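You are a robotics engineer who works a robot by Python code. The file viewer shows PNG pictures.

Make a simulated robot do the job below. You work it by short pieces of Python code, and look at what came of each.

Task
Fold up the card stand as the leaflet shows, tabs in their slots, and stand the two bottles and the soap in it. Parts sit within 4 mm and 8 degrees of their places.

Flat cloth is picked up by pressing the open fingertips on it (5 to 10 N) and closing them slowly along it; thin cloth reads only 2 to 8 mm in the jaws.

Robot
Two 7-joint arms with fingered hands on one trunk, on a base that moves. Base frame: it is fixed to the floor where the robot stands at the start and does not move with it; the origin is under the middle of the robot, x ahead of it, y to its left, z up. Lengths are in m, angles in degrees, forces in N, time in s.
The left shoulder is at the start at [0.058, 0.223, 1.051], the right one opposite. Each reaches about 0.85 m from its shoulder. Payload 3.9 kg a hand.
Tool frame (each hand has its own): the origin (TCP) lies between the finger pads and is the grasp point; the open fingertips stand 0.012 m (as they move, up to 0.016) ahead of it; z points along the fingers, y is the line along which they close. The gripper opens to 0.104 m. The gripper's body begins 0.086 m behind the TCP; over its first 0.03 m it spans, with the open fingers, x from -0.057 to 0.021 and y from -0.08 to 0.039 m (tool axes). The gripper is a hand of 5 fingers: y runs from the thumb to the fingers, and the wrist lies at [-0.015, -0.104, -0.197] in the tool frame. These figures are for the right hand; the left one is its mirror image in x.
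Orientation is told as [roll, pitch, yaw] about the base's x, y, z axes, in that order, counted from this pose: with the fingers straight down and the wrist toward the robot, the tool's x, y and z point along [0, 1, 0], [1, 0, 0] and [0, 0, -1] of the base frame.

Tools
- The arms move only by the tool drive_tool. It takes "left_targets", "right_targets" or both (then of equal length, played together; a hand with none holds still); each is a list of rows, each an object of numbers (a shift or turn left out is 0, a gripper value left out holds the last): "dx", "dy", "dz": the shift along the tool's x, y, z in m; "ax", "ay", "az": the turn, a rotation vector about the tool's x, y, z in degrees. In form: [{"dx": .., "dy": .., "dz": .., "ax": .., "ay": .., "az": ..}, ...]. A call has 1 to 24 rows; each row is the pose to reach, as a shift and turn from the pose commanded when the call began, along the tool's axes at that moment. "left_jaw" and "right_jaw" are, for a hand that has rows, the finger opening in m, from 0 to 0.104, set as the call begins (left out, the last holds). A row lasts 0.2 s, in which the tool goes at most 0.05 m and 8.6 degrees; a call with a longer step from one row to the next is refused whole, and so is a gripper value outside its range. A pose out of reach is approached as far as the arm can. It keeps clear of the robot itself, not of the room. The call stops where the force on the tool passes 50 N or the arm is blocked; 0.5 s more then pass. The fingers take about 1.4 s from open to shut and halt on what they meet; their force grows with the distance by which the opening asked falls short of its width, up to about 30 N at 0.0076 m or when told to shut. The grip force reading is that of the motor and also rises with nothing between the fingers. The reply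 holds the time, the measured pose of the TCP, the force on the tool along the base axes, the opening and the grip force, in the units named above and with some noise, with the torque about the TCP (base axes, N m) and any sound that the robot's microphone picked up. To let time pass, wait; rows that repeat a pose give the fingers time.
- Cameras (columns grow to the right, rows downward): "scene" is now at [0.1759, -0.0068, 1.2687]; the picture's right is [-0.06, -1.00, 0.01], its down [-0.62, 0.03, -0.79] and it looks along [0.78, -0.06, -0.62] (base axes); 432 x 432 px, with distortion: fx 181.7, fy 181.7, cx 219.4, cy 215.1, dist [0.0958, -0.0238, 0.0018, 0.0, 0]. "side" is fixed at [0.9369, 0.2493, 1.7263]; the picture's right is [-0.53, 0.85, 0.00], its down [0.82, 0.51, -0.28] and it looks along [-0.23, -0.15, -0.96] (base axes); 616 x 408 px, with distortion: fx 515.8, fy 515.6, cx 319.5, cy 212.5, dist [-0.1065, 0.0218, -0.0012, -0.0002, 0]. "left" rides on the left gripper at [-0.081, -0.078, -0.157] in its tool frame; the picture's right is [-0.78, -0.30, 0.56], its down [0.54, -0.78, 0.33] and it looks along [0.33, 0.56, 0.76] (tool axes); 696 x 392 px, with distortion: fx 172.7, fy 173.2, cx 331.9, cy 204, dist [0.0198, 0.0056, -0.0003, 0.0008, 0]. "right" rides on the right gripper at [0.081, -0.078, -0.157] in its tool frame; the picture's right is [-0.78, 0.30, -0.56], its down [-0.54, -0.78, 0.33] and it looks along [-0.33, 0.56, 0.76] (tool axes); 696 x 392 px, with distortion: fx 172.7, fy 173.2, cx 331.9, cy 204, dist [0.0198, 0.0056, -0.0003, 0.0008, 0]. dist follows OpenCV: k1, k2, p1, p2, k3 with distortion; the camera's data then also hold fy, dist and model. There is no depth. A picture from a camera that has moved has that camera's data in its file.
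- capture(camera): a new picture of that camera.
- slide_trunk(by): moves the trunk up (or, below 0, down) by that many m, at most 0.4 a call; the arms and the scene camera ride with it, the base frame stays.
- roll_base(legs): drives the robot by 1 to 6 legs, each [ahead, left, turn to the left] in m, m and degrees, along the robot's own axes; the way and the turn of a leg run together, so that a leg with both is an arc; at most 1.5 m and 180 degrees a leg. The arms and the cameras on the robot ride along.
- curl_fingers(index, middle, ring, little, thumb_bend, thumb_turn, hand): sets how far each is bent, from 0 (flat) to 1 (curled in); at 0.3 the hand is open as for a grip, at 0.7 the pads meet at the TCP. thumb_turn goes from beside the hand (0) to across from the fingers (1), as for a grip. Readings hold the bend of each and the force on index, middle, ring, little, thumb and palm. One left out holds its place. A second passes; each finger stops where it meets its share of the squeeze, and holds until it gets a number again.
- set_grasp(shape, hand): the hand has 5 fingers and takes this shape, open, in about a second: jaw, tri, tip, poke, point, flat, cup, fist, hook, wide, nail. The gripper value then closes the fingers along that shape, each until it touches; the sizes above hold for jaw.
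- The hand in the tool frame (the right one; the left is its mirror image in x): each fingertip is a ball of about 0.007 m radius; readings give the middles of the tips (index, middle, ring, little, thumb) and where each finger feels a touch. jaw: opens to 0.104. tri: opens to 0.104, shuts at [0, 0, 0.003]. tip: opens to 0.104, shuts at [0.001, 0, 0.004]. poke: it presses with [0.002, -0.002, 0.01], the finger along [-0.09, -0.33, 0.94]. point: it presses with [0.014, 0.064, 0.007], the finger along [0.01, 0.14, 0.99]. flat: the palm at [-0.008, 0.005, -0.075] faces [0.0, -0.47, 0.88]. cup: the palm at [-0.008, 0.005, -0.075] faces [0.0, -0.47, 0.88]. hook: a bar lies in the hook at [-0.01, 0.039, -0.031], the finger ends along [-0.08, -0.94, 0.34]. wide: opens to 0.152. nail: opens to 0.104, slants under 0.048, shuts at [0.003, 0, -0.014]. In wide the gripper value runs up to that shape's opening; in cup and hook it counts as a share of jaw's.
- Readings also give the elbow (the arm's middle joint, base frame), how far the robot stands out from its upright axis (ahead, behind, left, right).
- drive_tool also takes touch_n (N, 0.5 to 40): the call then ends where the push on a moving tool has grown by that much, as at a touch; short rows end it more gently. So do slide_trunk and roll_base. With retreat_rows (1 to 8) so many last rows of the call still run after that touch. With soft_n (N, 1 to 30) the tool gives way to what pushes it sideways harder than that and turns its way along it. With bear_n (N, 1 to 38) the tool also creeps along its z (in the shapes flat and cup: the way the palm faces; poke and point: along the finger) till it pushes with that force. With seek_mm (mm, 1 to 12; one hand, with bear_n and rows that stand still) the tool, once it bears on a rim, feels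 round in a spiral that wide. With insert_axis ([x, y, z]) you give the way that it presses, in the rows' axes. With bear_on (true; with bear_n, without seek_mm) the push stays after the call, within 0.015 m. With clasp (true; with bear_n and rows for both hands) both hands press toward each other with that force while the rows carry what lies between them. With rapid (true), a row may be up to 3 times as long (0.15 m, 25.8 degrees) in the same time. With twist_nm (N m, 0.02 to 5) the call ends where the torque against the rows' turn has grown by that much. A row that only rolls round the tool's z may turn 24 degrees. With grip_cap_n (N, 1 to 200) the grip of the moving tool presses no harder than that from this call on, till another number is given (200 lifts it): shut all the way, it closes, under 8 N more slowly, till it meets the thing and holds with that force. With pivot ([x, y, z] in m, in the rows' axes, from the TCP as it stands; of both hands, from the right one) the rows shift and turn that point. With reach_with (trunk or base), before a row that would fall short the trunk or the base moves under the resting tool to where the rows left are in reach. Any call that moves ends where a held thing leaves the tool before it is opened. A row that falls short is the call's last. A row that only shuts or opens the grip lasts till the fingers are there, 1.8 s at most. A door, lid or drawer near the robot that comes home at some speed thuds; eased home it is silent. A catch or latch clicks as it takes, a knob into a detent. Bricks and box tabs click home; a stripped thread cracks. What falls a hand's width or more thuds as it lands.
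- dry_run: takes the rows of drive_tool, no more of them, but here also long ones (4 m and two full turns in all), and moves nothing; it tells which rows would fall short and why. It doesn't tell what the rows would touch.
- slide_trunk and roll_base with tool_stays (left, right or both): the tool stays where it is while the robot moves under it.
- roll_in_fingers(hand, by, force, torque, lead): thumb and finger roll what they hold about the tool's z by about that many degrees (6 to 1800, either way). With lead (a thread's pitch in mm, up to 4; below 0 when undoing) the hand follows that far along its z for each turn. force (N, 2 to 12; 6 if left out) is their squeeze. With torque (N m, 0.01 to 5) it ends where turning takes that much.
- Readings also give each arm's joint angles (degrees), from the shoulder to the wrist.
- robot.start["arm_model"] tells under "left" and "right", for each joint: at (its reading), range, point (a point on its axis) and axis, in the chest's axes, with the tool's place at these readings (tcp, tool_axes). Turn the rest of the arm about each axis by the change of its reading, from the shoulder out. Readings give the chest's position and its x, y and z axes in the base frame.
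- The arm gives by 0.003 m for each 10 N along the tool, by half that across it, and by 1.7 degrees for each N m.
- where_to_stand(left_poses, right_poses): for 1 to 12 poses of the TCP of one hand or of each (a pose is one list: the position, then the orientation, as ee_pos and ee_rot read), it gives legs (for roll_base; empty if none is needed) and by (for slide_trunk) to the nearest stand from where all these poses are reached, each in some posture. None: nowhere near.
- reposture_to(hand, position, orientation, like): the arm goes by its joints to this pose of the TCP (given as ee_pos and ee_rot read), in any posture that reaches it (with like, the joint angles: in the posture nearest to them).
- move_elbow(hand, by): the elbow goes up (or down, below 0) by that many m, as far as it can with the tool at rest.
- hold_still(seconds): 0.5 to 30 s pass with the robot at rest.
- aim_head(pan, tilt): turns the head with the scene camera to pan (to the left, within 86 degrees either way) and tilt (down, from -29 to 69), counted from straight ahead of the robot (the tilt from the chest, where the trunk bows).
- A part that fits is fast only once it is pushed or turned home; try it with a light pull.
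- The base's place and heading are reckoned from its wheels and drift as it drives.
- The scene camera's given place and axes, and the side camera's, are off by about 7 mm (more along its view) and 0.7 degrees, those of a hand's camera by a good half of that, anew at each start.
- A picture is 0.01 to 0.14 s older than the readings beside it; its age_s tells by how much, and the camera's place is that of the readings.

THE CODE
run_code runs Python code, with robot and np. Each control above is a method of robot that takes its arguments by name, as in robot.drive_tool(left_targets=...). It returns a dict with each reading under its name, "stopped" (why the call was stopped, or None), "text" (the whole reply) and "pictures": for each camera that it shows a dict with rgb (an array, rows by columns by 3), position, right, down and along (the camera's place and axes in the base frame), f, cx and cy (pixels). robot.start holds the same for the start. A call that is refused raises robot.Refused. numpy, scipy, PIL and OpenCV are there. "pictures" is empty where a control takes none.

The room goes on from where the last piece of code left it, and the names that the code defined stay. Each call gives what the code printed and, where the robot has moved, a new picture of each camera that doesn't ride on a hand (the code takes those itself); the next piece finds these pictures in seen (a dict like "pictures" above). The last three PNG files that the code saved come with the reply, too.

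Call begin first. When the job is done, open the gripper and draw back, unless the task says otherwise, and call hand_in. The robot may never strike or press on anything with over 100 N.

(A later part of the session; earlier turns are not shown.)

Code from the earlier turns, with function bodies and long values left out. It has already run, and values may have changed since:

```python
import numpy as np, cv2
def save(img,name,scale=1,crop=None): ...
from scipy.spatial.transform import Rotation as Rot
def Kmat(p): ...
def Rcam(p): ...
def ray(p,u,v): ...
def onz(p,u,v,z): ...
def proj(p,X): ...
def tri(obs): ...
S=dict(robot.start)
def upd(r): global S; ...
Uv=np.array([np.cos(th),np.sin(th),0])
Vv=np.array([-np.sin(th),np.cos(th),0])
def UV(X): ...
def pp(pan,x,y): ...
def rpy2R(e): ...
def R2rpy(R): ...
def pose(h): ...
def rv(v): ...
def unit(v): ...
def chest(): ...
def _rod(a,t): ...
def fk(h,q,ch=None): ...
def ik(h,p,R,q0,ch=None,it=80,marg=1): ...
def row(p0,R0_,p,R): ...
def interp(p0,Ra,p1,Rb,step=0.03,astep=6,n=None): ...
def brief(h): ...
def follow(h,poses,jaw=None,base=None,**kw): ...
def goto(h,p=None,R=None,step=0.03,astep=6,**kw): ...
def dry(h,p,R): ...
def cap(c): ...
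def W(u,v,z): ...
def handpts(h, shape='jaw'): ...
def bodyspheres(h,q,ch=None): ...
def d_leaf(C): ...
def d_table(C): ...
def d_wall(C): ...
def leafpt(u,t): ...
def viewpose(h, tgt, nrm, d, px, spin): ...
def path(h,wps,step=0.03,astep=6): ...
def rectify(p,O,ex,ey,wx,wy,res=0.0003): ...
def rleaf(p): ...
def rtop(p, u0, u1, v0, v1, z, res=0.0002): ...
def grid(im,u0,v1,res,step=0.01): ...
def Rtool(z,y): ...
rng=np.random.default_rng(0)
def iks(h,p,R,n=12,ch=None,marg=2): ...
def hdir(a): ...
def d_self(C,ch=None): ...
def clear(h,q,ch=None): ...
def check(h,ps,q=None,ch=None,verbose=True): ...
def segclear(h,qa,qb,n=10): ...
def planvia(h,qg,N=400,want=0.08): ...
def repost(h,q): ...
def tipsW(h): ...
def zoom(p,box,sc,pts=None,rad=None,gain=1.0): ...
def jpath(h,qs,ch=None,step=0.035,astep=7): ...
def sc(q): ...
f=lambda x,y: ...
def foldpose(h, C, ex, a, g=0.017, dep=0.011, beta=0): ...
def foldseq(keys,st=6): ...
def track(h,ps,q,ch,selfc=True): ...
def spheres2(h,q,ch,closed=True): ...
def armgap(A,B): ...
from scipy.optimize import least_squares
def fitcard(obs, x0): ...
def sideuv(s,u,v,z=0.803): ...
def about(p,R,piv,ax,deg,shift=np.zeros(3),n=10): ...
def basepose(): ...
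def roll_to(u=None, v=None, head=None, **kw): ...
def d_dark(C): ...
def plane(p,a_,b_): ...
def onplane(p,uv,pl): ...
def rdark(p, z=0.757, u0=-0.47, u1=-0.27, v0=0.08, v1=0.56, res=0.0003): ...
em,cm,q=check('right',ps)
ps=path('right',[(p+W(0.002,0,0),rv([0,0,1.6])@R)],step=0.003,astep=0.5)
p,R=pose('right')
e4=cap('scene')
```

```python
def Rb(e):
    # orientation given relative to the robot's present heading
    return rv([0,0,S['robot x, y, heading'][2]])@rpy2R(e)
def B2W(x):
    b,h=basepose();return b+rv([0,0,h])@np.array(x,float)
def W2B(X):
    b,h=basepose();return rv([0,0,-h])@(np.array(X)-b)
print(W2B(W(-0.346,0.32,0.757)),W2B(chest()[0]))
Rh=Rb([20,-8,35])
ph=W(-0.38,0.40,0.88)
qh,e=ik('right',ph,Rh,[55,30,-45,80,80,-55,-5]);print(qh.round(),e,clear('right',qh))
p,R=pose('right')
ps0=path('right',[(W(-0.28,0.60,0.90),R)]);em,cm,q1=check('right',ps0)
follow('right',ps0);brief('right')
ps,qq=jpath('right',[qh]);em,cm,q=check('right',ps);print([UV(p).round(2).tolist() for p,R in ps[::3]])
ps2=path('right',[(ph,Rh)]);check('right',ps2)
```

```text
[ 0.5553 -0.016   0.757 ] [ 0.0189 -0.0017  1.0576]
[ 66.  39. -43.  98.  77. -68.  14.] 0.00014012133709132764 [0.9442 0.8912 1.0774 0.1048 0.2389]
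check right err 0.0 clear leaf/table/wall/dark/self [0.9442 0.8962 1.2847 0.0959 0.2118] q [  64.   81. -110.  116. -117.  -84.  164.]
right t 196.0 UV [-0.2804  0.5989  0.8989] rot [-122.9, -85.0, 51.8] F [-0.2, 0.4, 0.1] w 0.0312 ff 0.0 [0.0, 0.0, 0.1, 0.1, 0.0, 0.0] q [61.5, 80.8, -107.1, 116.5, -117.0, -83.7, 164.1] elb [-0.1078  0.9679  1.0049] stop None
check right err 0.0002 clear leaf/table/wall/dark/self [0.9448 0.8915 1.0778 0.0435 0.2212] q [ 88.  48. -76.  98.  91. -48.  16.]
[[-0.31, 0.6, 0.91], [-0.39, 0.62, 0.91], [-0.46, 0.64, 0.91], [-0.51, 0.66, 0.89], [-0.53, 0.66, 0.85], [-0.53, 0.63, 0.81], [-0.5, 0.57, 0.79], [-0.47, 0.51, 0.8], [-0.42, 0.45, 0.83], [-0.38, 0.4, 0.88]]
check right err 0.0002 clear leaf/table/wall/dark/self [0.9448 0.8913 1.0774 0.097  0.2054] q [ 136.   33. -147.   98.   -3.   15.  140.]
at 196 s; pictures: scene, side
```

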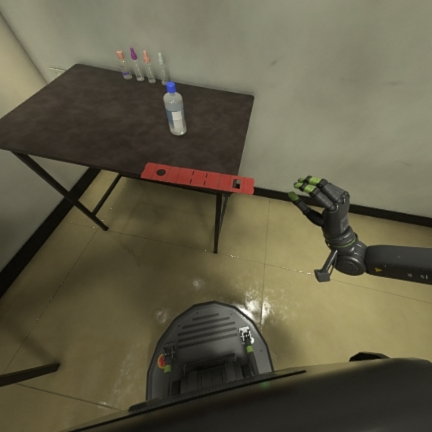

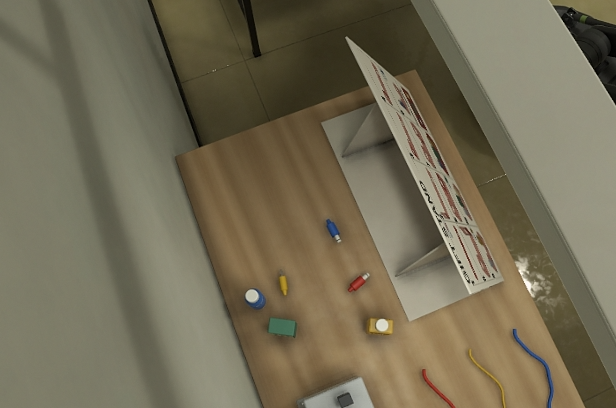

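```python
q0=np.array(S['right_joint angles']);via=(q0+qh)/2+np.array([20,0,0,0,0,0,0])
ps,qq=jpath('right',[via,qh]);em,cm,q=check('right',ps);print([UV(p).round(2).tolist() for p,R in ps[::3]])
if em<0.003 and cm.min()>0.07:
    follow('right',ps);brief('right')
    c=cap('right');save(zoom(c,(0,0,696,392),2.2),'a.png')
```

```text
check right err 0.0001 clear leaf/table/wall/dark/self [0.9448 0.8915 1.0778 0.0946 0.2243] q [ 88.  48. -75.  98.  91. -49.  16.]
[[-0.31, 0.6, 0.91], [-0.4, 0.62, 0.95], [-0.48, 0.64, 1.0], [-0.55, 0.65, 1.03], [-0.57, 0.63, 1.02], [-0.56, 0.59, 0.96], [-0.53, 0.55, 0.9], [-0.48, 0.49, 0.87], [-0.43, 0.44, 0.87], [-0.38, 0.4, 0.88]]
right t 203.1 UV [-0.3787  0.3996  0.8828] rot [20.0, -7.7, -70.5] F [-0.3, 0.9, -0.8] w 0.0312 ff 0.0 [0.1, 0.1, 0.1, 0.0, 0.1, 0.0] q [89.7, 49.1, -76.8, 98.9, 92.1, -48.5, 16.7] elb [-0.2427  0.8264  1.0155] stop None
at 203 s; pictures: scene, side, a.png
```

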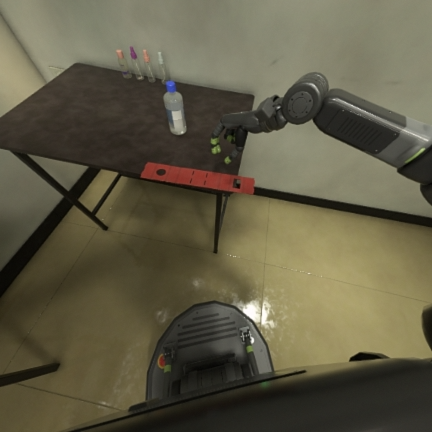

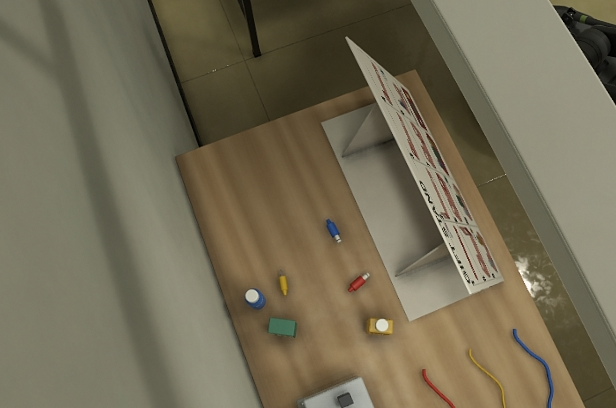

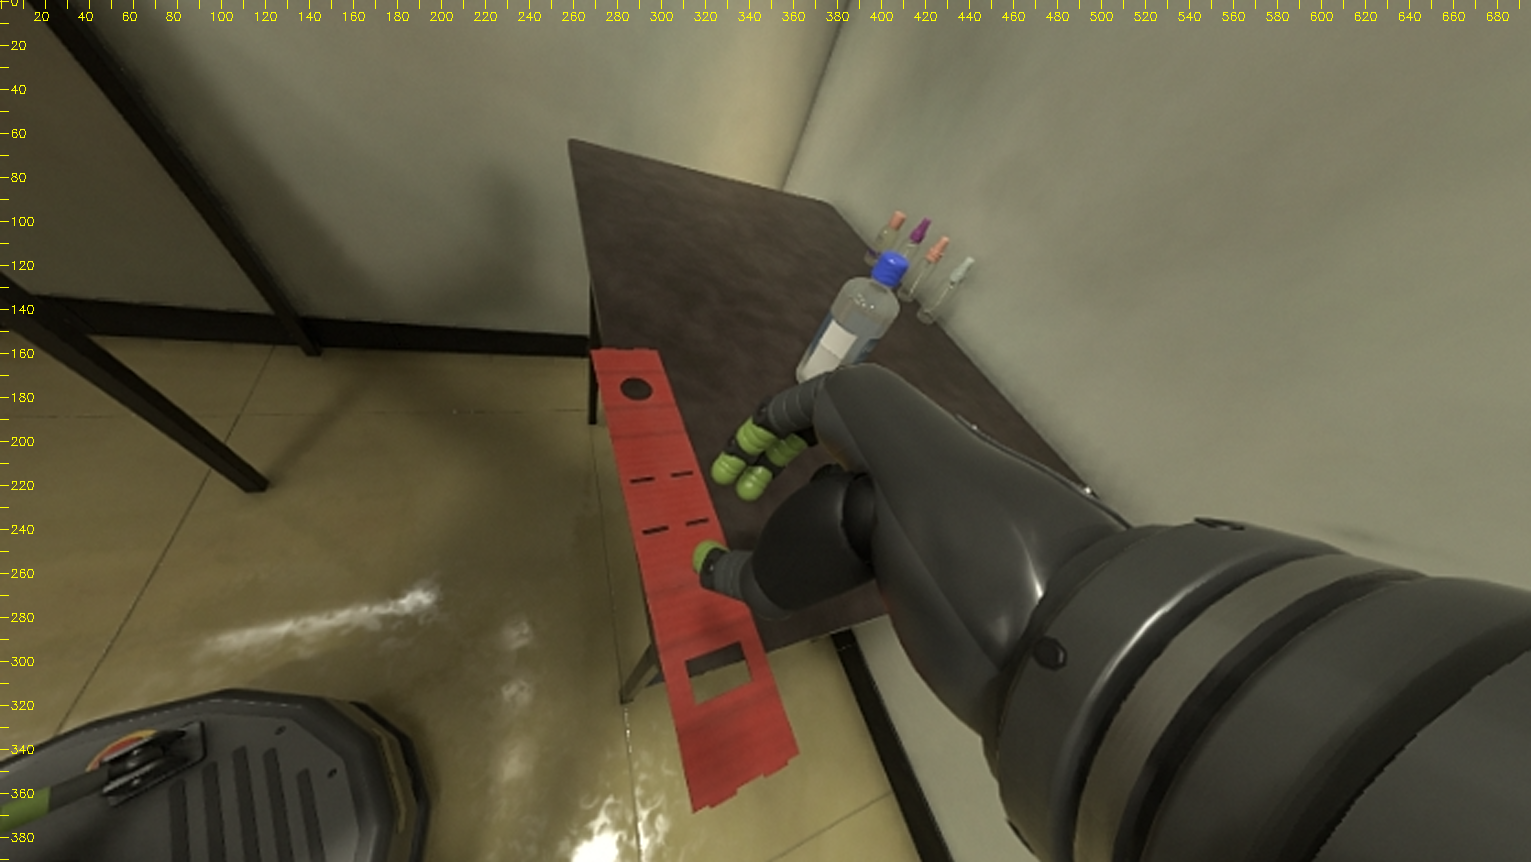

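```python
def shot(h,wait=0.6):
    upd(robot.hold_still(seconds=wait));c=cap(h);c['tool']=pose(h);c['hand']=h;return c
CAL=[shot('right')]
for pos,e_ in[((-0.42,0.36,0.82),[20,-8,35]),((-0.43,0.25,0.82),[25,-10,30]),((-0.42,0.30,0.83),[0,-20,0]),((-0.41,0.42,0.82),[-10,0,-20]),((-0.43,0.36,0.83),[10,15,10]),((-0.42,0.33,0.82),[35,-15,65]),((-0.42,0.50,0.82),[25,-15,70]),((-0.40,0.42,0.84),[40,10,40])]:
    ps=path('right',[(W(*pos),Rb(e_))]);em,cm,q=check('right',ps)
    if em<0.002 and cm.min()>0.04:
        follow('right',ps);CAL.append(shot('right'))
ims=[c['rgb'] for c in CAL]
while len(ims)%3:ims.append(ims[0]*0)
save(np.vstack([np.hstack(ims[i:i+3]) for i in range(0,len(ims),3)]),'a.png',0.75)
```

```text
check right err 0.0001 clear leaf/table/wall/dark/self [0.9433 0.8912 1.0374 0.0448 0.2416] q [ 84.  39. -78.  83.  92. -43.   8.]
check right err 0.0001 clear leaf/table/wall/dark/self [0.8901 0.8346 0.9303 0.0428 0.2074] q [ 85.  22. -79.  67.  89. -39.  14.]
check right err 0.0002 clear leaf/table/wall/dark/self [0.7761 0.7205 0.9391 0.0426 0.2072] q [ 90.  22. -91.  96.  24. -75.  85.]
check right err 0.0 clear leaf/table/wall/dark/self [0.7883 0.7327 0.9834 0.0439 0.2092] q [ 93.  27. -87.  95.  46. -97.  82.]
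check right err 0.0001 clear leaf/table/wall/dark/self [0.8577 0.8021 1.0209 0.0441 0.2157] q [ 90.  26. -76.  75.  72. -75.  42.]
check right err 0.0002 clear leaf/table/wall/dark/self [0.9062 0.8509 0.9993 0.0379 0.1817] q [ 83.  10. -52.  23. 113. -86. -52.]
check right err 0.0001 clear leaf/table/wall/dark/self [0.9252 0.8699 1.0563 0.0438 0.2219] q [ 73.  39. -53.  56. 119. -87. -54.]
check right err 0.0 clear leaf/table/wall/dark/self [0.9418 0.8937 1.0953 0.0469 0.2356] q [ 79.  36. -61.  67. 108. -76.   0.]
at 221 s; pictures: scene, side, a.png
```

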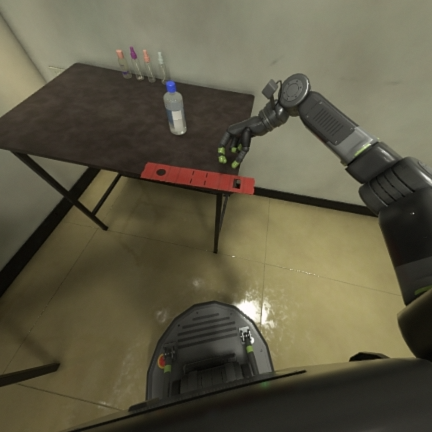

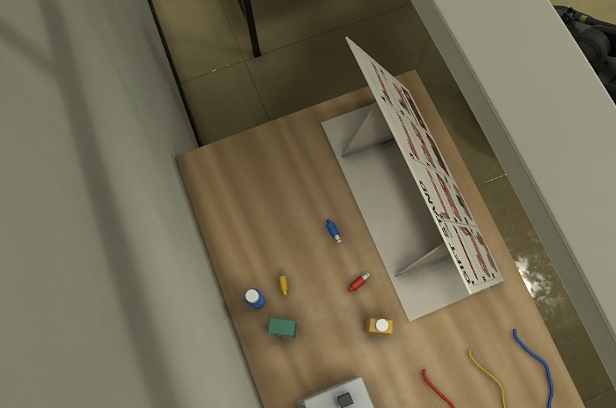

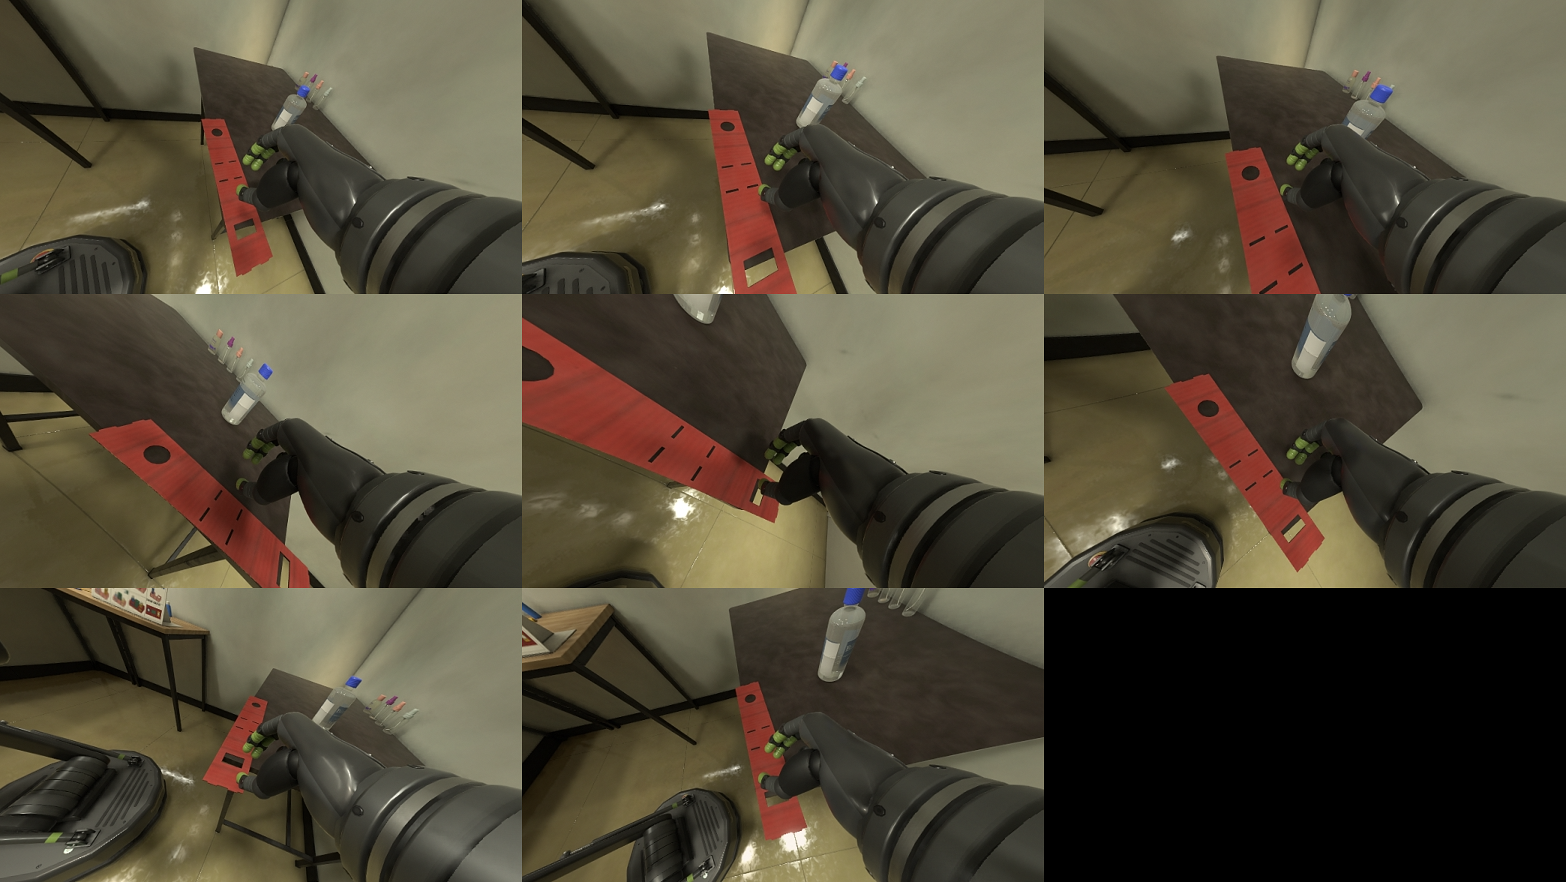

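```python
from scipy.ndimage import map_coordinates
DM={'right':np.zeros(6),'left':np.zeros(6),'scene':np.zeros(6)}
def corr(c,d=None):
    d=DM[c.get('hand','scene')] if d is None else d
    R=Rcam(c);u,_,vt=np.linalg.svd(R);R=u@vt
    R2=R@Rot.from_rotvec(d[3:]).as_matrix();o=dict(c)
    o['position']=np.array(c['position'])+R@d[:3];o['right'],o['down'],o['along']=R2.T;return o
def redness(c):
    im=c['rgb'].astype(np.float32);return im[...,0]-im[...,1]
def outline(g):
    # (s,t) points with outward (to non-card) normals; g: HW,HL,slot s,slot w,slot t0,slot t1,round s,round r,rect s,rect hs,rect ht
    HW,HL,ss,sw,t0,t1,rs,rr,qs,qa,qb=g;P=[];N=[]
    def seg(a,b,n,k):
        for t in np.linspace(0.15,0.85,k):P.append(np.array(a)+(np.array(b)-np.array(a))*t);N.append(n)
    for sg in(1,-1):
        seg((-HL*1.3,sg*HW),(HL*1.3,sg*HW),(0,sg),30)
        seg((sg*HL,-0.008),(sg*HL,0.008),(sg,0),6)
        for s2 in(1,-1):
            for s3 in(1,-1):
                seg((sg*ss+s3*sw,s2*t0),(sg*ss+s3*sw,s2*t1),(-s3,0),4)
            seg((sg*ss-2e-4,s2*t0),(sg*ss+2e-4,s2*t0),(0,s2),1);seg((sg*ss-2e-4,s2*t1),(sg*ss+2e-4,s2*t1),(0,-s2),1)
        seg((-qs+sg*qa,-qb),(-qs+sg*qa,qb),(-sg,0),6);seg((-qs-qa,sg*qb),(-qs+qa,sg*qb),(0,-sg),5)
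    for a_ in np.linspace(0,2*np.pi,20,endpoint=False):P.append((rs+rr*np.cos(a_),rr*np.sin(a_)));N.append((-np.cos(a_),-np.sin(a_)))
    return np.array(P),np.array(N)
def card3(x,P):
    cy,sy=np.cos(x[3]),np.sin(x[3])
    return x[:3]+np.c_[P[:,0]*cy-P[:,1]*sy,P[:,0]*sy+P[:,1]*cy,0*P[:,0]]
def findedges(c,X,X2,rad,rd=None):
    rd=redness(c) if rd is None else rd
    a_=proj(c,X);b_=proj(c,X2);n=b_-a_;n/=np.linalg.norm(n,axis=1)[:,None]
    ts=np.arange(-rad,rad+.01,0.25);pts=a_[:,None]+n[:,None]*ts[None,:,None]
    v=map_coordinates(rd,[pts[...,1],pts[...,0]],order=1,mode='constant',cval=np.nan)
    gr=-(v[:,4:]-v[:,:-4]);gr=np.nan_to_num(gr,nan=-99);k=gr.argmax(1);ok=(gr.max(1)>18)&(k>0)&(k<gr.shape[1]-1)&(((X-c['position'])@c['along'])>0.03)
    t=np.zeros(len(X))
    for i in np.where(ok)[0]:
        lo,hi=max(0,k[i]-4),min(gr.shape[1],k[i]+5);w=np.maximum(gr[i,lo:hi]-0.4*gr[i,k[i]],0);t[i]=(ts[2:-2][lo:hi]*w).sum()/w.sum()
    return a_+n*t[:,None],n,ok
GEO=np.array([0.0355,0.189,0.024,0.0017,0.007,0.0285,0.131,0.016,0.131,0.0125,0.021])
def fitflat(views,x,free_cam=False,free_geo=False,free_z=True,rads=(8,5,3,2,2)):
    global GEO
    x=np.array(x,float);h=views[0].get('hand','scene');d=DM[h].copy();g=GEO.copy()
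    for it,rad in enumerate(rads):
        P,N=outline(g);E=[findedges(corr(c,d),card3(x,P),card3(x,P+N*0.0005),rad) for c in views]
        m=np.r_[[1,1,free_z,1],[free_cam]*6,[free_geo and it>=2]*11].astype(bool);z0=np.r_[x,d,g]
        def res(y):
            z=z0.copy();z[m]=y;P,N=outline(z[10:]);X=card3(z[:4],P)
            return np.concatenate([(((proj(corr(c,z[4:10]),X)-e[0])*e[1]).sum(1))[e[2]] for c,e in zip(views,E)]+[z[4:7]/0.01,z[7:10]/0.02])
        o=least_squares(res,z0[m],loss='soft_l1',f_scale=0.5,x_scale=0.001);z0[m]=o.x;x,d,g=z0[:4],z0[4:10],z0[10:]
    print('n',len(o.fun),'med',np.median(np.abs(o.fun)).round(2),'card',UV(x[:3]),round(np.degrees(x[3])-54.4,2),'cam',d[:3]*1000,np.degrees(d[3:]),'geo',g*1000)
    return x,d,g
x0=np.r_[W(-0.382,0.319,0.757),np.radians(271+54.4)]
xc,d,g=fitflat(CAL,x0,True,True)
```

```text
n 899 med 0.28 card [-0.3872  0.3239  0.7607] 271.66 cam [0.3211 1.6893 1.029 ] [-0.1684 -0.2383 -0.3541] geo [ 36.0634 191.0888  24.0445   1.9533   7.5981  28.3715 132.2578  15.7502 132.0735  12.7512  20.8739]
at 221 s; pictures: none, as the robot has not moved
```

```python
DM['right']=d;GEO=g
def cardaxes(x): return np.array([np.cos(x[3]),np.sin(x[3]),0]),np.array([-np.sin(x[3]),np.cos(x[3]),0])
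def rcard(c,x,s0=-0.2,s1=0.2,t0=-0.05,t1=0.07,res=0.00025,z=0,gam=1.2):
    # picture right = -s (toward the square end), picture down = +t (toward the robot)
    es,et=cardaxes(x)
    im=rectify(corr(c),x[:3]+s1*es+t0*et+[0,0,z],-es,et,s1-s0,t1-t0,res);im=(255*(im/255.)**(1/gam)).astype(np.uint8)
    for k in range(int(np.ceil(s0/.01)),int(np.floor(s1/.01))+1):
        X=int(round((s1-k*.01)/res));cv2.line(im,(X,0),(X,10),(255,255,0),1)
        if k%2==0:cv2.putText(im,'%d'%(k*10),(X-12,24),0,.4,(255,255,0),1)
    for k in range(int(np.ceil(t0/.01)),int(np.floor(t1/.01))+1):
        Y=int(round((k*.01-t0)/res));cv2.line(im,(0,Y),(10,Y),(255,255,0),1)
        if k%2==0:cv2.putText(im,'%d'%(k*10),(12,Y+4),0,.4,(255,255,0),1)
    return im
ims=[rcard(CAL[i],xc) for i in(1,3,4)]
save(np.vstack(ims),'a.png')
for im in ims:
    pr=im[int((0.024+.05)/.00025):int((0.034+.05)/.00025),:,0].astype(float).mean(0)+im[int((-0.034+.05)/.00025):int((-0.024+.05)/.00025),:,0].astype(float).mean(0)
    from scipy.ndimage import gaussian_filter1d as gf
    hp=gf(pr,3)-gf(pr,30)
    print([round((0.2-(lambda a_,b_:(a_+np.argmin(hp[a_:b_])))(int((0.2-s_-0.006)/.00025),int((0.2-s_+0.006)/.00025))*.00025)*1000,1) for s_ in(.156,.107,.072,-.072,-.107,-.156)])
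```

```text
[np.float64(156.0), np.float64(107.3), np.float64(72.5), np.float64(-71.5), np.float64(-107.3), np.float64(-149.8)]
[np.float64(156.5), np.float64(107.8), np.float64(72.8), np.float64(-72.5), np.float64(-108.8), np.float64(-155.5)]
[np.float64(150.8), np.float64(107.3), np.float64(71.8), np.float64(-72.0), np.float64(-108.0), np.float64(-158.8)]
at 221 s; pictures: a.png
```

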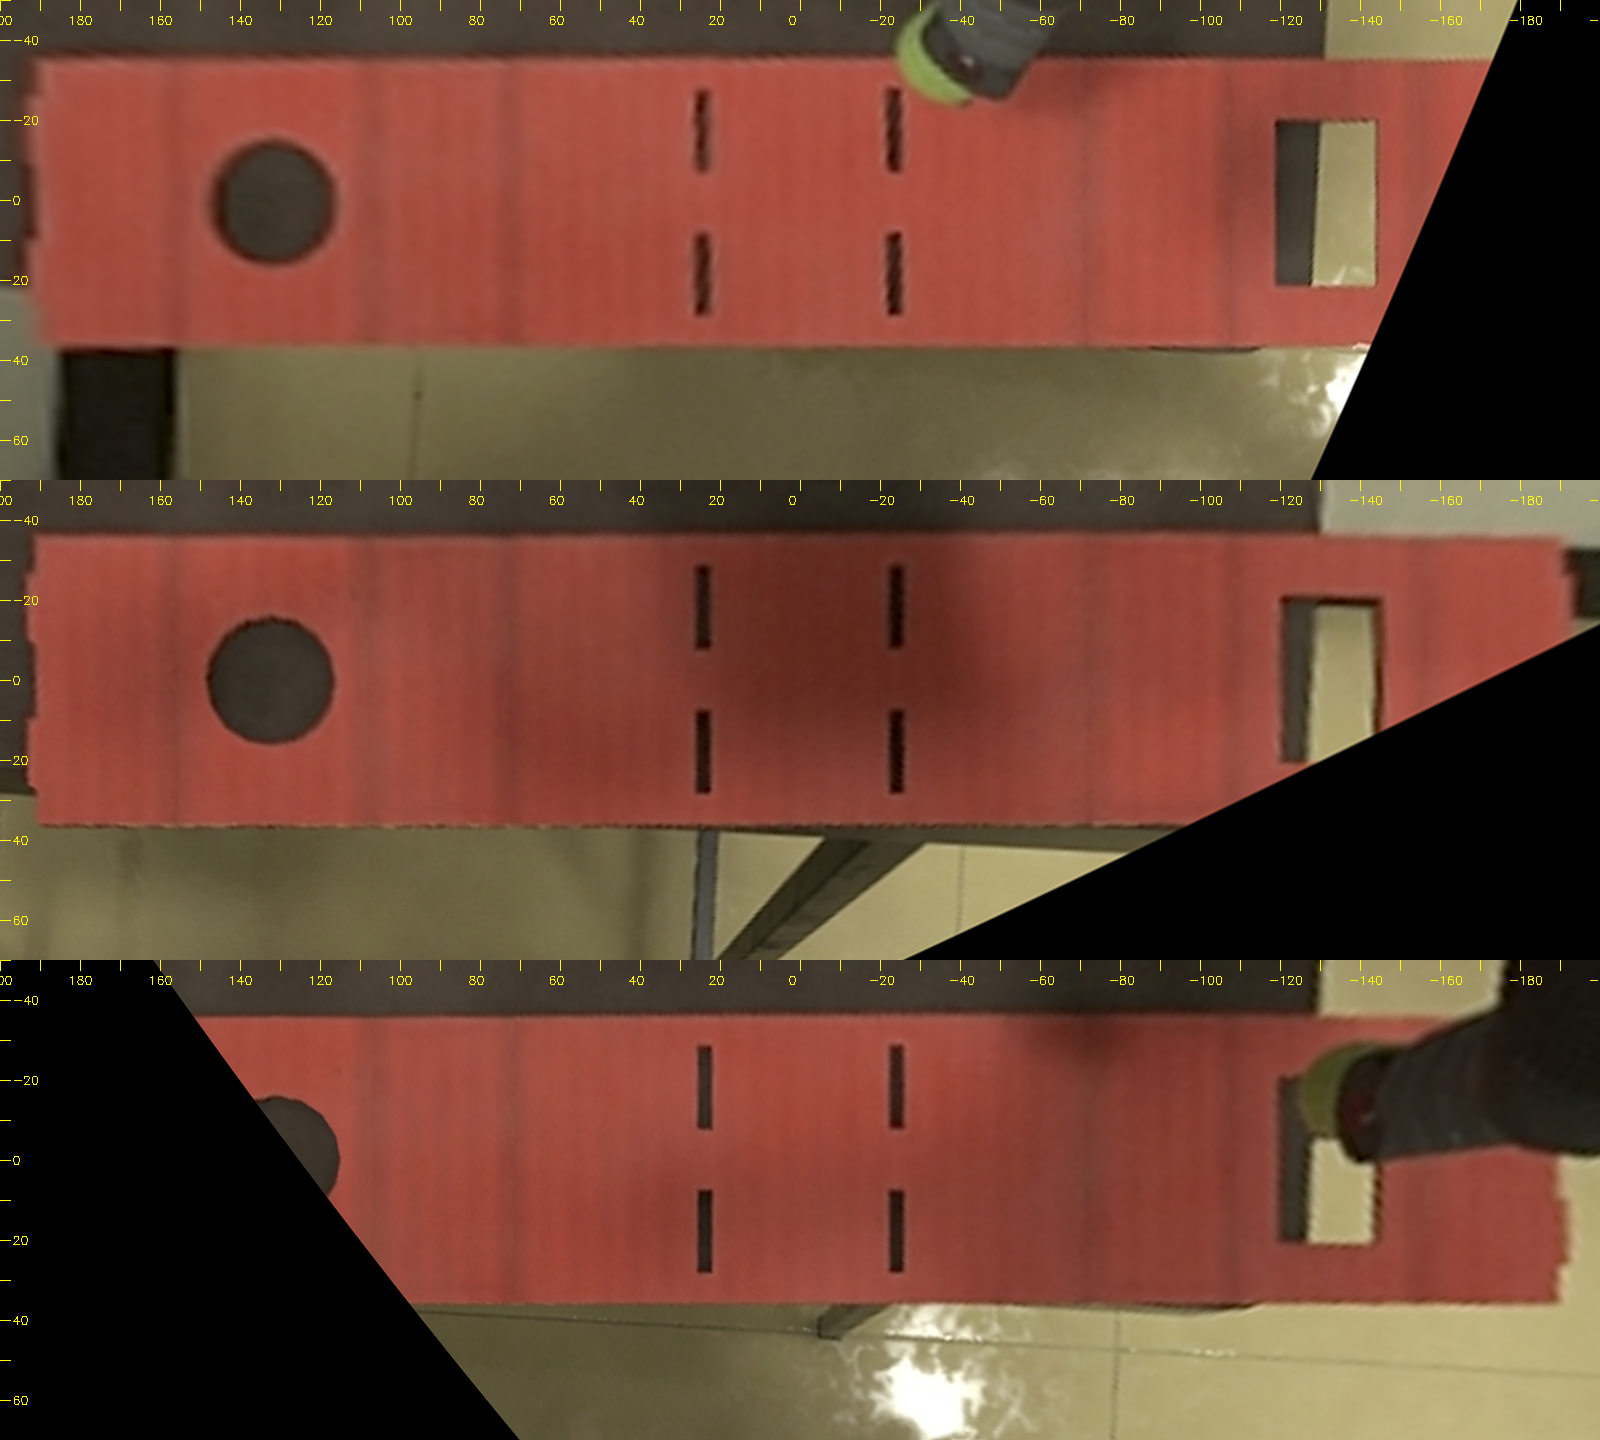

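```python
HB,LW,LTOP,LIN=0.072,0.0357,0.048,0.0345
es,et=cardaxes(xc);ez=np.array([0,0,1.])
def CW(s,t,z,x=None):
    x=xc if x is None else x;a_,b_=cardaxes(x);return x[:3]+s*a_+t*b_+[0,0,z]
def WC(X,x=None):
    x=xc if x is None else x;a_,b_=cardaxes(x);return (np.array(X)-x[:3])@np.array([a_,b_,[0,0,1]]).T
Rv=Rtool([0,0,-1],es)
ps=path('right',[(CW(-0.03,-0.006,0.07),Rv),(CW(-0.003,-0.006,0.022),Rv)]);em,cm,q=check('right',ps)
if em<0.002:
    follow('right',ps,jaw=0.075);upd(robot.hold_still(seconds=0.5));brief('right');print(WC(tipsW('right')))
    goto('right',CW(-0.003,-0.006,0.0),Rv,step=0.0015,touch_n=3);brief('right');print(WC(tipsW('right')))
    r=upd(robot.hold_still(seconds=0.6));brief('right');print(WC(tipsW('right')));print(r['text'])
```

```text
check right err 0.0 clear leaf/table/wall/dark/self [0.8687 0.8134 0.991  0.0137 0.2118] q [ 80.  25. -69.  73.  88. -63. -31.]
right t 224.1 UV [-0.3934  0.3262  0.7822] rot [0.2, 0.0, -34.0] F [0.0, 1.0, 0.0] w 0.0721 ff 0.1 [0.0, 0.0, 0.1, 0.0, 0.0, 0.0] q [80.7, 24.9, -70.7, 73.4, 88.4, -62.6, -30.6] elb [-0.2663  0.6993  0.9605] stop None
[[ 0.042   0.0014  0.017 ]
 [ 0.0408 -0.0147  0.0172]
 [-0.0098 -0.0311  0.0776]
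 [-0.0105 -0.0427  0.0833]
 [-0.0478 -0.0064  0.0188]]
STOP stopped in row 12 (right hand): the force on the tool changed by as much as was asked; the commanded pose now lies on the row's line, as far along as the tool got
right t 227.0 UV [-0.3924  0.3271  0.7709] rot [0.0, -0.2, -34.0] F [0.0, 0.8, 2.1] w 0.0724 ff 0.0 [0.0, 1.8, 0.0, 0.0, 0.0, 0.1] q [79.6, 24.6, -70.6, 72.7, 88.0, -61.7, -31.5] elb [-0.2611  0.6969  0.953 ] stop stopped in row 12 (right hand): the force on the tool changed by as much as was asked; the commanded pose now lies on the row's line, as far along as the tool got
[[ 0.0411  0.0023  0.0058]
 [ 0.04   -0.0138  0.0061]
 [-0.0109 -0.0299  0.0664]
 [-0.0116 -0.0415  0.0721]
 [-0.0487 -0.0054  0.0074]]
right t 227.6 UV [-0.3922  0.3269  0.7718] rot [0.0, -0.1, -33.9] F [-1.3, 0.2, 1.4] w 0.0726 ff 0.2 [0.0, 1.8, 0.0, 0.1, 0.0, 0.0] q [79.5, 24.7, -70.7, 72.9, 87.9, -61.6, -31.3] elb [-0.261  0.698  0.951] stop None
[[ 0.0413  0.0026  0.0066]
 [ 0.042  -0.0137  0.0069]
 [-0.0105 -0.0297  0.0673]
 [-0.0112 -0.0413  0.073 ]
 [-0.0485 -0.0052  0.0083]]
clock: 227.6
left_ee_pos: [0.1566, -0.0717, 1.089]
left_ee_rot: [1.7, -40.5, -74.9]
left_wrist_force: [-0.9, 0.7, -0.3]
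left_mean force: [0.1, 0.12, -0.13]
left_wrist_torque: [-0.05, 0.0, -0.03]
left_grip_width: 0.1037
left_finger_force: 0.1
left_shape: jaw
left_bend: [0.3, 0.3, 0.3, 0.3, 0.3, 0.97]
left_finger forces: [0.0, 0.0, 0.0, 0.0, 0.0, 0.0]
left_fingertips: [[-0.0067, 0.0577, 0.003], [0.0114, 0.0594, 0.0047], [0.0276, 0.0605, -0.0002], [0.043, 0.057, -0.0182], [-0.0002, -0.0582, 0.0024]]
left_joint angles: [73.6, 131.4, -51.7, 129.9, 47.4, -39.6, 69.0]
left_elbow: [0.1971, 0.4197, 1.1477]
right_ee_pos: [-0.4941, -0.1286, 0.7718]
right_ee_rot: [0.0, -0.1, -33.9]
right_wrist_force: [-1.3, 0.2, 1.4]
right_mean force: [-0.99, 0.34, 1.63]
right_wrist_torque: [-0.05, -0.07, -0.05]
right_grip_width: 0.0726
right_finger_force: 0.2
right_shape: tri
right_bend: [0.42, 0.41, 0.95, 0.96, 0.43, 0.99]
right_finger forces: [0.0, 1.8, 0.0, 0.1, 0.0, 0.0]
right_fingertips: [[0.0075, 0.0444, 0.0046], [-0.0088, 0.0451, 0.0043], [-0.0248, -0.0073, -0.0562], [-0.0364, -0.008, -0.0619], [-0.0003, -0.0454, 0.0027]]
right_touch: [-, [-0.0111, 0.0458, 0.0123], -, -, -]
right_joint angles: [79.5, 24.7, -70.7, 72.9, 87.9, -61.6, -31.3]
right_elbow: [-0.7195, 0.1941, 0.951]
trunk travel left (down, up): [-0.175, 0.216]
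robot x, y, heading: [-0.2941, 0.4346, -105.9]
stands out: [0.662, 0.424, 0.634, 0.419]
chest position: [-0.299, 0.4162, 1.0572]
chest axes: [[-0.2655, -0.9495, -0.167], [0.9631, -0.2691, -0.0014], [-0.0437, -0.1612, 0.986]]
head pan, tilt: [-10.0, 50.0]
at 228 s; pictures: scene, side
```

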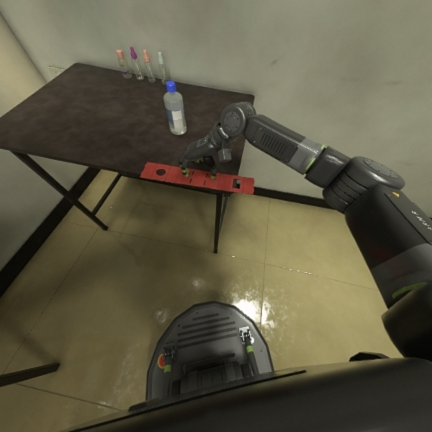

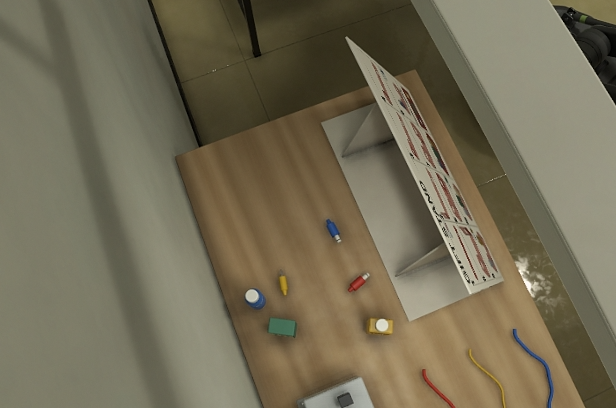

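```python
def rel(h,d=(0,0,0),rot=(0,0,0),n=1,piv=None,hold=0,jaw=None,**kw):
    # shift d and turn rot (degrees), both in base axes, from the commanded pose
    p,R=pose(h);piv=p if piv is None else piv;rows=[]
    for k in range(1,n+1):
        Q=rv(np.array(rot,float)*k/n);rows.append(row(p,R,piv+Q@(p-piv)+np.array(d,float)*k/n,Q@R))
    rows+=[rows[-1]]*hold
    a={h+'_targets':rows}
    if jaw is not None:a[h+'_jaw']=jaw
    r=upd(robot.drive_tool(**a,**kw))
    if r['stopped']:print('STOP',r['stopped'])
    return r
p,R=pose('right')
r=rel('right',(0,0,-0.0025),-es*0+et*-1.2,n=3,hold=2);brief('right')
if S['right_finger forces'][4]<1.5:
    r=rel('right',(0,0,-0.0012),n=2,hold=2);brief('right')
print(S['right_touch'])
```

```text
right t 229.0 UV [-0.3925  0.3272  0.7714] rot [-0.2, -0.9, -34.0] F [0.5, -0.3, 5.3] w 0.0718 ff 0.0 [0.0, 0.0, 0.0, 0.0, 5.4, 0.0] q [79.1, 25.1, -70.3, 73.2, 88.0, -61.0, -31.8] elb [-0.262   0.699   0.9508] stop None
[None, None, None, None, [0.0037, -0.0506, 0.0103]]
at 229 s; pictures: scene, side
```

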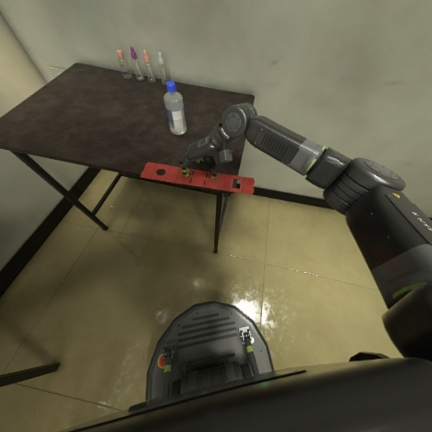

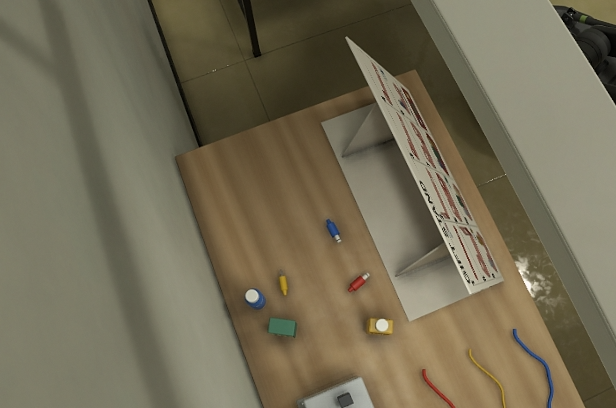

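```python
r=rel('right',(0,0,-0.0005),et*0.8,n=2,hold=2);brief('right')
ff=S['right_finger forces']
if ff[4]>1.2 and ff[0]+ff[1]>1.2:
    r=rel('right',et*0.008,(0,0,3.2),n=8,hold=2,piv=CW(0,0,0));brief('right')
    r=rel('right',(0,0,0.03),n=5);r=rel('right',-et*0.04+[0,0,0.02],n=3)
    c=shot('right');xc2,_,_=fitflat([c],np.r_[xc[:3]+et*0.008,xc[3]+np.radians(3.2)],free_z=False);save(rcard(c,xc2),'a.png')
```

```text
right t 229.9 UV [-0.3925  0.3268  0.7703] rot [-0.2, -0.4, -33.9] F [0.1, 0.2, 6.1] w 0.0728 ff 0.1 [0.0, 4.3, 0.0, 0.0, 1.6, 0.1] q [79.4, 24.7, -70.6, 72.9, 87.7, -61.4, -31.5] elb [-0.2645  0.6976  0.9498] stop None
right t 232.2 UV [-0.386   0.3249  0.7689] rot [-0.2, -0.6, -30.7] F [-1.6, -1.2, 7.0] w 0.0754 ff 0.1 [0.1, 4.9, 0.0, 0.0, 2.1, 0.1] q [78.9, 24.7, -70.0, 73.2, 89.2, -62.5, -34.8] elb [-0.258   0.6946  0.9501] stop None
n 145 med 0.23 card [-0.3796  0.323   0.7607] 274.33 cam [0.3211 1.6893 1.029 ] [-0.1684 -0.2383 -0.3541] geo [ 36.0634 191.0888  24.0445   1.9533   7.5981  28.3715 132.2578  15.7502 132.0735  12.7512  20.8739]
at 235 s; pictures: scene, side, a.png
```

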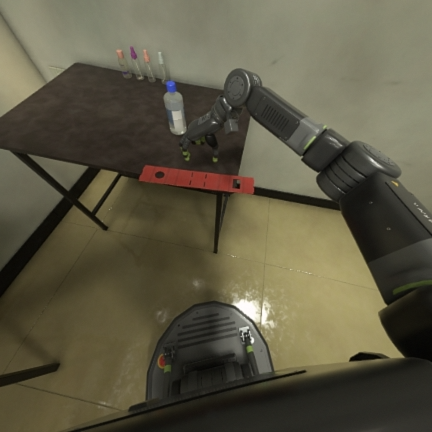

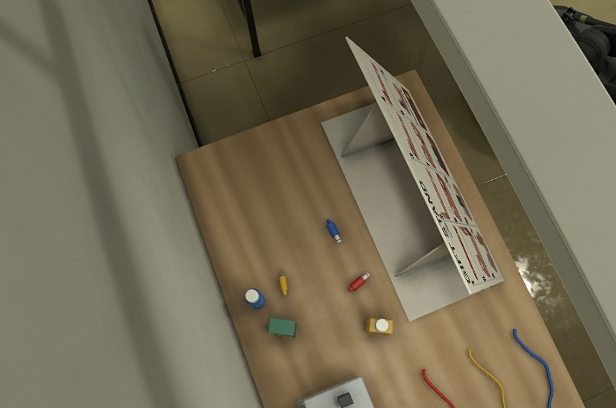

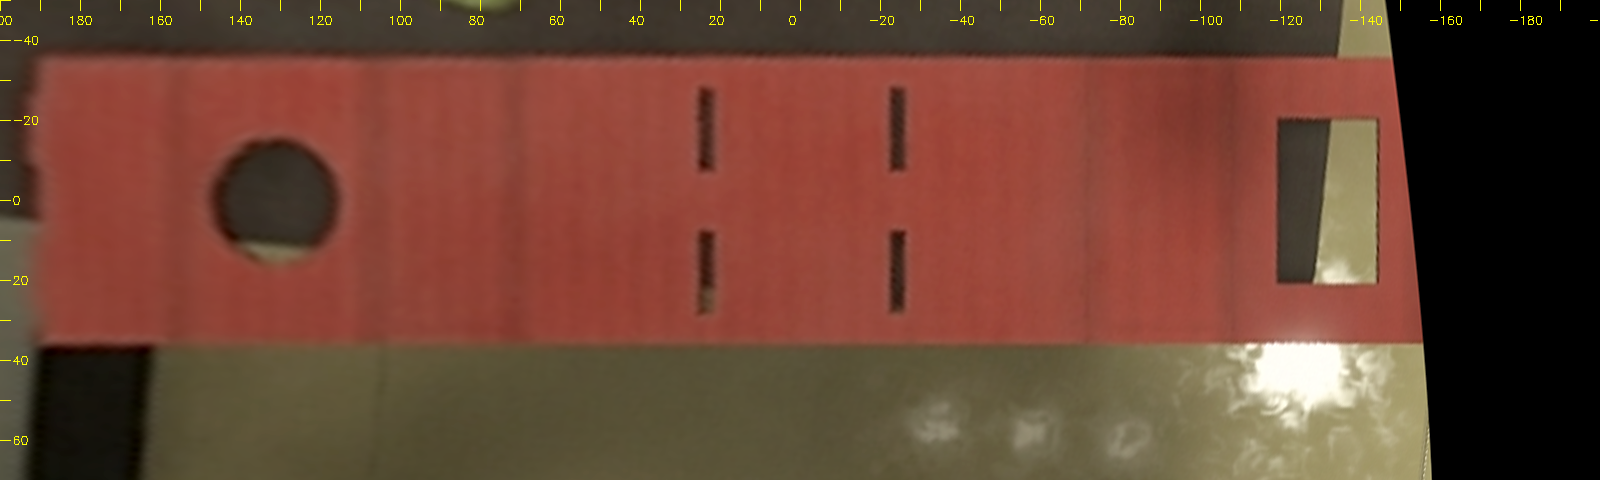

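```python
xc=xc2;es,et=cardaxes(xc)
def foldpose2(h,a,g=0.015,dep=0.018,beta=-15,gam=5,x=None,back=0,dz=0,ds=0):
    x=xc if x is None else x;e_s,e_t=cardaxes(x);sg=1 if h=='left' else -1
    e1=sg*e_s;ex=-e_t;ph=np.radians(np.cumsum(a));d=[np.cos(v)*e1+np.sin(v)*ez for v in ph]
    p=CW(0,0.036,-0.001,x)+HB*e1+LW*d[0]+LTOP*d[1]+g*d[2]+(dep-back)*ex+dz*ez+ds*e1
    n=-np.sin(ph[2])*e1+np.cos(ph[2])*ez;b=np.radians(beta);gm=np.radians(gam)
    z=np.cos(b)*ex+np.sin(b)*d[2]
    R=Rtool(np.cos(gm)*z-np.sin(gm)*n,-n)
    return p-0.003*R[:,2],R
KEYS=[(0,0,0),(45,18,12),(82,45,30),(90,76,62),(90,80,96),(90,90,90)]
seq=foldseq(KEYS,8);ch=chest()
ps=[foldpose2('left',a_) for a_ in seq];RES=[]
for k in range(60):
    q,e=ik('left',*ps[0],[rng.uniform(10,50),rng.uniform(-5,45),rng.uniform(-30,30),95,30,-65,145],ch,marg=5,it=40)
    if e>1e-3:continue
    em,m,sm,Q=track('left',ps,q,ch)
    if em<0.003:RES.append((m,sm,Q))
RES.sort(key=lambda x:-x[0])
for m,sm,Q in RES[::max(1,len(RES)//10)]:print(round(m),round(sm,3),Q[0].round(),Q[len(Q)//2].round(),Q[-1].round(),W2B(fk('left',Q[0])[2][3]))
Q=RES[0][2]
cl=[]
for q in Q:
    C,r_=spheres2('left',q,ch);c_=WC(C);dd=np.stack([c_[:,1]-(0.0245-0.103*c_[:,0]),c_[:,2]+0.002],1)
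    dist=np.where((dd<0).all(1),dd.max(1),np.linalg.norm(np.maximum(dd,0),axis=1))-r_
    cl.append((round(dist.min(),3),int(dist.argmin()),round(dist[5:].min(),3)))
print(cl)
```

```text
20 0.042 [ 27.  -2.   1. 104.  21. -79. 152.] [ 43.   7. -70.  85. -81. -88. 130.] [  67.   34. -101.   87. -111.  -39.   73.] [0.1719 0.2121 0.7442]
18 0.05 [ 27.  -0.  -0. 104.  22. -78. 154.] [ 44.   7. -72.  85. -79. -90. 130.] [  69.   33. -104.   87. -108.  -41.   72.] [0.1718 0.2229 0.7439]
16 0.056 [ 27.   2.  -2. 104.  23. -77. 156.] [ 46.   8. -74.  85. -77. -92. 130.] [  72.   33. -107.   87. -106.  -43.   71.] [0.1719 0.2328 0.7441]
15 0.06 [ 27.   3.  -3. 104.  24. -77. 157.] [ 47.   8. -75.  85. -76. -93. 131.] [  73.   33. -109.   87. -104.  -44.   71.] [0.1721 0.2386 0.7443]
12 0.071 [ 27.   5.  -5. 104.  25. -75. 159.] [ 49.   9. -78.  85. -74. -95. 131.] [  76.   31. -114.   87. -100.  -47.   70.] [0.1727 0.2533 0.7456]
10 0.078 [ 27.   7.  -7. 104.  26. -74. 161.] [ 51.   9. -80.  85. -72. -97. 132.] [  78.   30. -118.   87.  -98.  -50.   69.] [0.1734 0.2643 0.7471]
9 0.084 [ 27.   9.  -8. 104.  27. -74. 163.] [ 52.   9. -82.  85. -70. -98. 132.] [  80.   30. -121.   87.  -96.  -52.   69.] [0.1741 0.2725 0.7485]
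7 0.09 [ 28.  10. -10. 104.  28. -73. 165.] [  53.    9.  -84.   85.  -69. -100.  133.] [  82.   29. -124.   87.  -94.  -54.   69.] [0.1749 0.2809 0.7503]
5 0.096 [ 28.  12. -11. 104.  29. -72. 166.] [  55.    9.  -85.   85.  -67. -101.  133.] [  84.   28. -127.   87.  -92.  -56.   69.] [0.1759 0.289  0.7523]
4 0.1 [ 28.  13. -12. 104.  29. -72. 167.] [  55.    9.  -86.   85.  -67. -102.  133.] [  85.   27. -128.   87.  -91.  -57.   68.] [0.1765 0.2938 0.7536]
[(np.float64(0.001), 0, np.float64(0.031)), (np.float64(0.004), 0, np.float64(0.032)), (np.float64(0.011), 1, np.float64(0.032)), (np.float64(0.018), 1, np.float64(0.033)), (np.float64(0.026), 1, np.float64(0.037)), (np.float64(0.034), 1, np.float64(0.043)), (np.float64(0.041), 1, np.float64(0.051)), (np.float64(0.048), 1, np.float64(0.06)), (np.float64(0.055), 1, np.float64(0.069)), (np.float64(0.061), 1, np.float64(0.075)), (np.float64(0.067), 1, np.float64(0.08)), (np.float64(0.071), 1, np.float64(0.084)), (np.float64(0.074), 1, np.float64(0.089)), (np.float64(0.077), 1, np.float64(0.09)), (np.float64(0.079), 1, np.float64(0.087)), (np.float64(0.08), 1, np.float64(0.084)), (np.float64(0.08), 1, np.float64(0.08)), (np.float64(0.076), 5, np.float64(0.076)), (np.float64(0.071), 5, np.float64(0.071)), (np.float64(0.065), 5, np.float64(0.065)), (np.float64(0.059), 5, np.float64(0.059)), (np.float64(0.053), 5, np.float64(0.053)), (np.float64(0.047), 5, np.float64(0.047)), (np.float64(0.041), 5, np.float64(0.041)), (np.float64(0.036), 5, np.float64(0.036)), (np.float64(0.032), 5, np.float64(0.032)), (np.float64(0.028), 5, np.float64(0.028)), (np.float64(0.024), 5, np.float64(0.024)), (np.float64(0.022), 5, np.float64(0.022)), (np.float64(0.02), 5, np.float64(0.02)), (np.float64(0.019), 5, np.float64(0.019)), (np.float64(0.019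), 5, np.float64(0.019)), (np.float64(0.019), 0, np.float64(0.02)), (np.float64(0.017), 0, np.float64(0.021)), (np.float64(0.015), 0, np.float64(0.018)), (np.float64(0.014), 0, np.float64(0.015)), (np.float64(0.009), 0, np.float64(0.013)), (np.float64(0.005), 0, np.float64(0.012))]
at 235 s; pictures: none, as the robot has not moved
```

```python
pre=foldpose2('left',(0,0,0),back=0.07)
qp,e=ik('left',*pre,[22,6,-5,116,24,-80,157]);print(qp.round(),e,clear('left',qp))
q0=np.array(S['left_joint angles'])
via=(q0+qp)/2+np.array([0,0,0,5,0,0,0])
ps,qq=jpath('left',[via,qp]);em,cm,q=check('left',ps);print([UV(p).round(2).tolist() for p,R in ps[::3]])
RS=spheres2('right',S['right_joint angles'],None,False)
print('arm gap',min(armgap(spheres2('left',q,None,False),RS) for q in qq))
print([clear('left',q).round(2).tolist() for q in qq[::3]])
```

```text
[ 16.   6.  -1. 118.  27. -79. 158.] 3.9917641064036854e-05 [0.4301 0.3762 0.7563 0.063  0.0953]
check left err 0.0002 clear leaf/table/wall/dark/self [0.2204 0.1728 0.5148 0.0428 0.1507] q [ 18.  20. -11. 118.  31. -72. 172.]
[[0.01, -0.16, 1.08], [-0.08, -0.12, 1.05], [-0.15, -0.06, 1.02], [-0.21, 0.01, 0.98], [-0.24, 0.06, 0.96], [-0.27, 0.08, 0.94], [-0.28, 0.1, 0.9], [-0.29, 0.12, 0.87], [-0.29, 0.13, 0.82], [-0.28, 0.15, 0.77]]
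arm gap 0.14312051541389306
[[0.35, 0.35, 0.51, 0.47, 0.27], [0.32, 0.33, 0.55, 0.38, 0.3], [0.26, 0.27, 0.6, 0.31, 0.29], [0.22, 0.2, 0.61, 0.24, 0.28], [0.21, 0.17, 0.62, 0.2, 0.27], [0.22, 0.17, 0.65, 0.15, 0.27], [0.25, 0.2, 0.69, 0.1, 0.23], [0.3, 0.25, 0.75, 0.06, 0.19], [0.36, 0.31, 0.75, 0.04, 0.15], [0.42, 0.37, 0.75, 0.06, 0.1]]
at 235 s; pictures: none, as the robot has not moved
```

```python
upd(robot.set_grasp(shape='tri',hand='left'));upd(robot.drive_tool(left_targets=[{}]*3,left_jaw=0.026,grip_cap_n=15))
pre=foldpose2('left',(0,0,0),back=0.09)
qp,e=ik('left',*pre,[16,6,-1,118,27,-79,158]);print(qp.round(),e,clear('left',qp))
via=(q0+qp)/2+np.array([0,0,0,5,0,0,0])
ps,qq=jpath('left',[via,qp]);em,cm,q=check('left',ps)
if em<0.003 and cm.min()>0.05:
    follow('left',ps);brief('left')
    r=upd(robot.move_elbow(hand='left',by=-0.02));brief('left');print(W2B(S['left_elbow']))
```

```text
[ 13.   7.  -0. 121.  27. -80. 158.] 7.836108032349762e-06 [0.428  0.3748 0.7578 0.0829 0.0969]
check left err 0.0001 clear leaf/table/wall/dark/self [0.2184 0.1672 0.5156 0.0588 0.1539] q [ 14.  21. -10. 121.  32. -72. 172.]
left t 246.2 UV [-0.2565  0.1604  0.76  ] rot [-1.5, 85.3, 42.4] F [0.2, -0.6, 1.0] w 0.0246 ff 0.1 [0.1, 0.0, 0.1, 0.0, 0.1, 0.0] q [13.5, 21.9, -10.0, 122.1, 31.9, -71.7, 172.7] elb [0.2039 0.1405 0.7484] stop None
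left t 247.1 UV [-0.256   0.1596  0.7615] rot [-2.1, 85.2, 41.6] F [0.4, -0.3, -0.9] w 0.0246 ff 0.1 [0.0, 0.0, 0.0, 0.0, 0.0, 0.1] q [12.5, 12.9, -3.5, 122.2, 29.9, -76.9, 163.8] elb [0.1902 0.1824 0.7305] stop None
[0.0969 0.2943 0.7305]
at 247 s; pictures: scene, side
```

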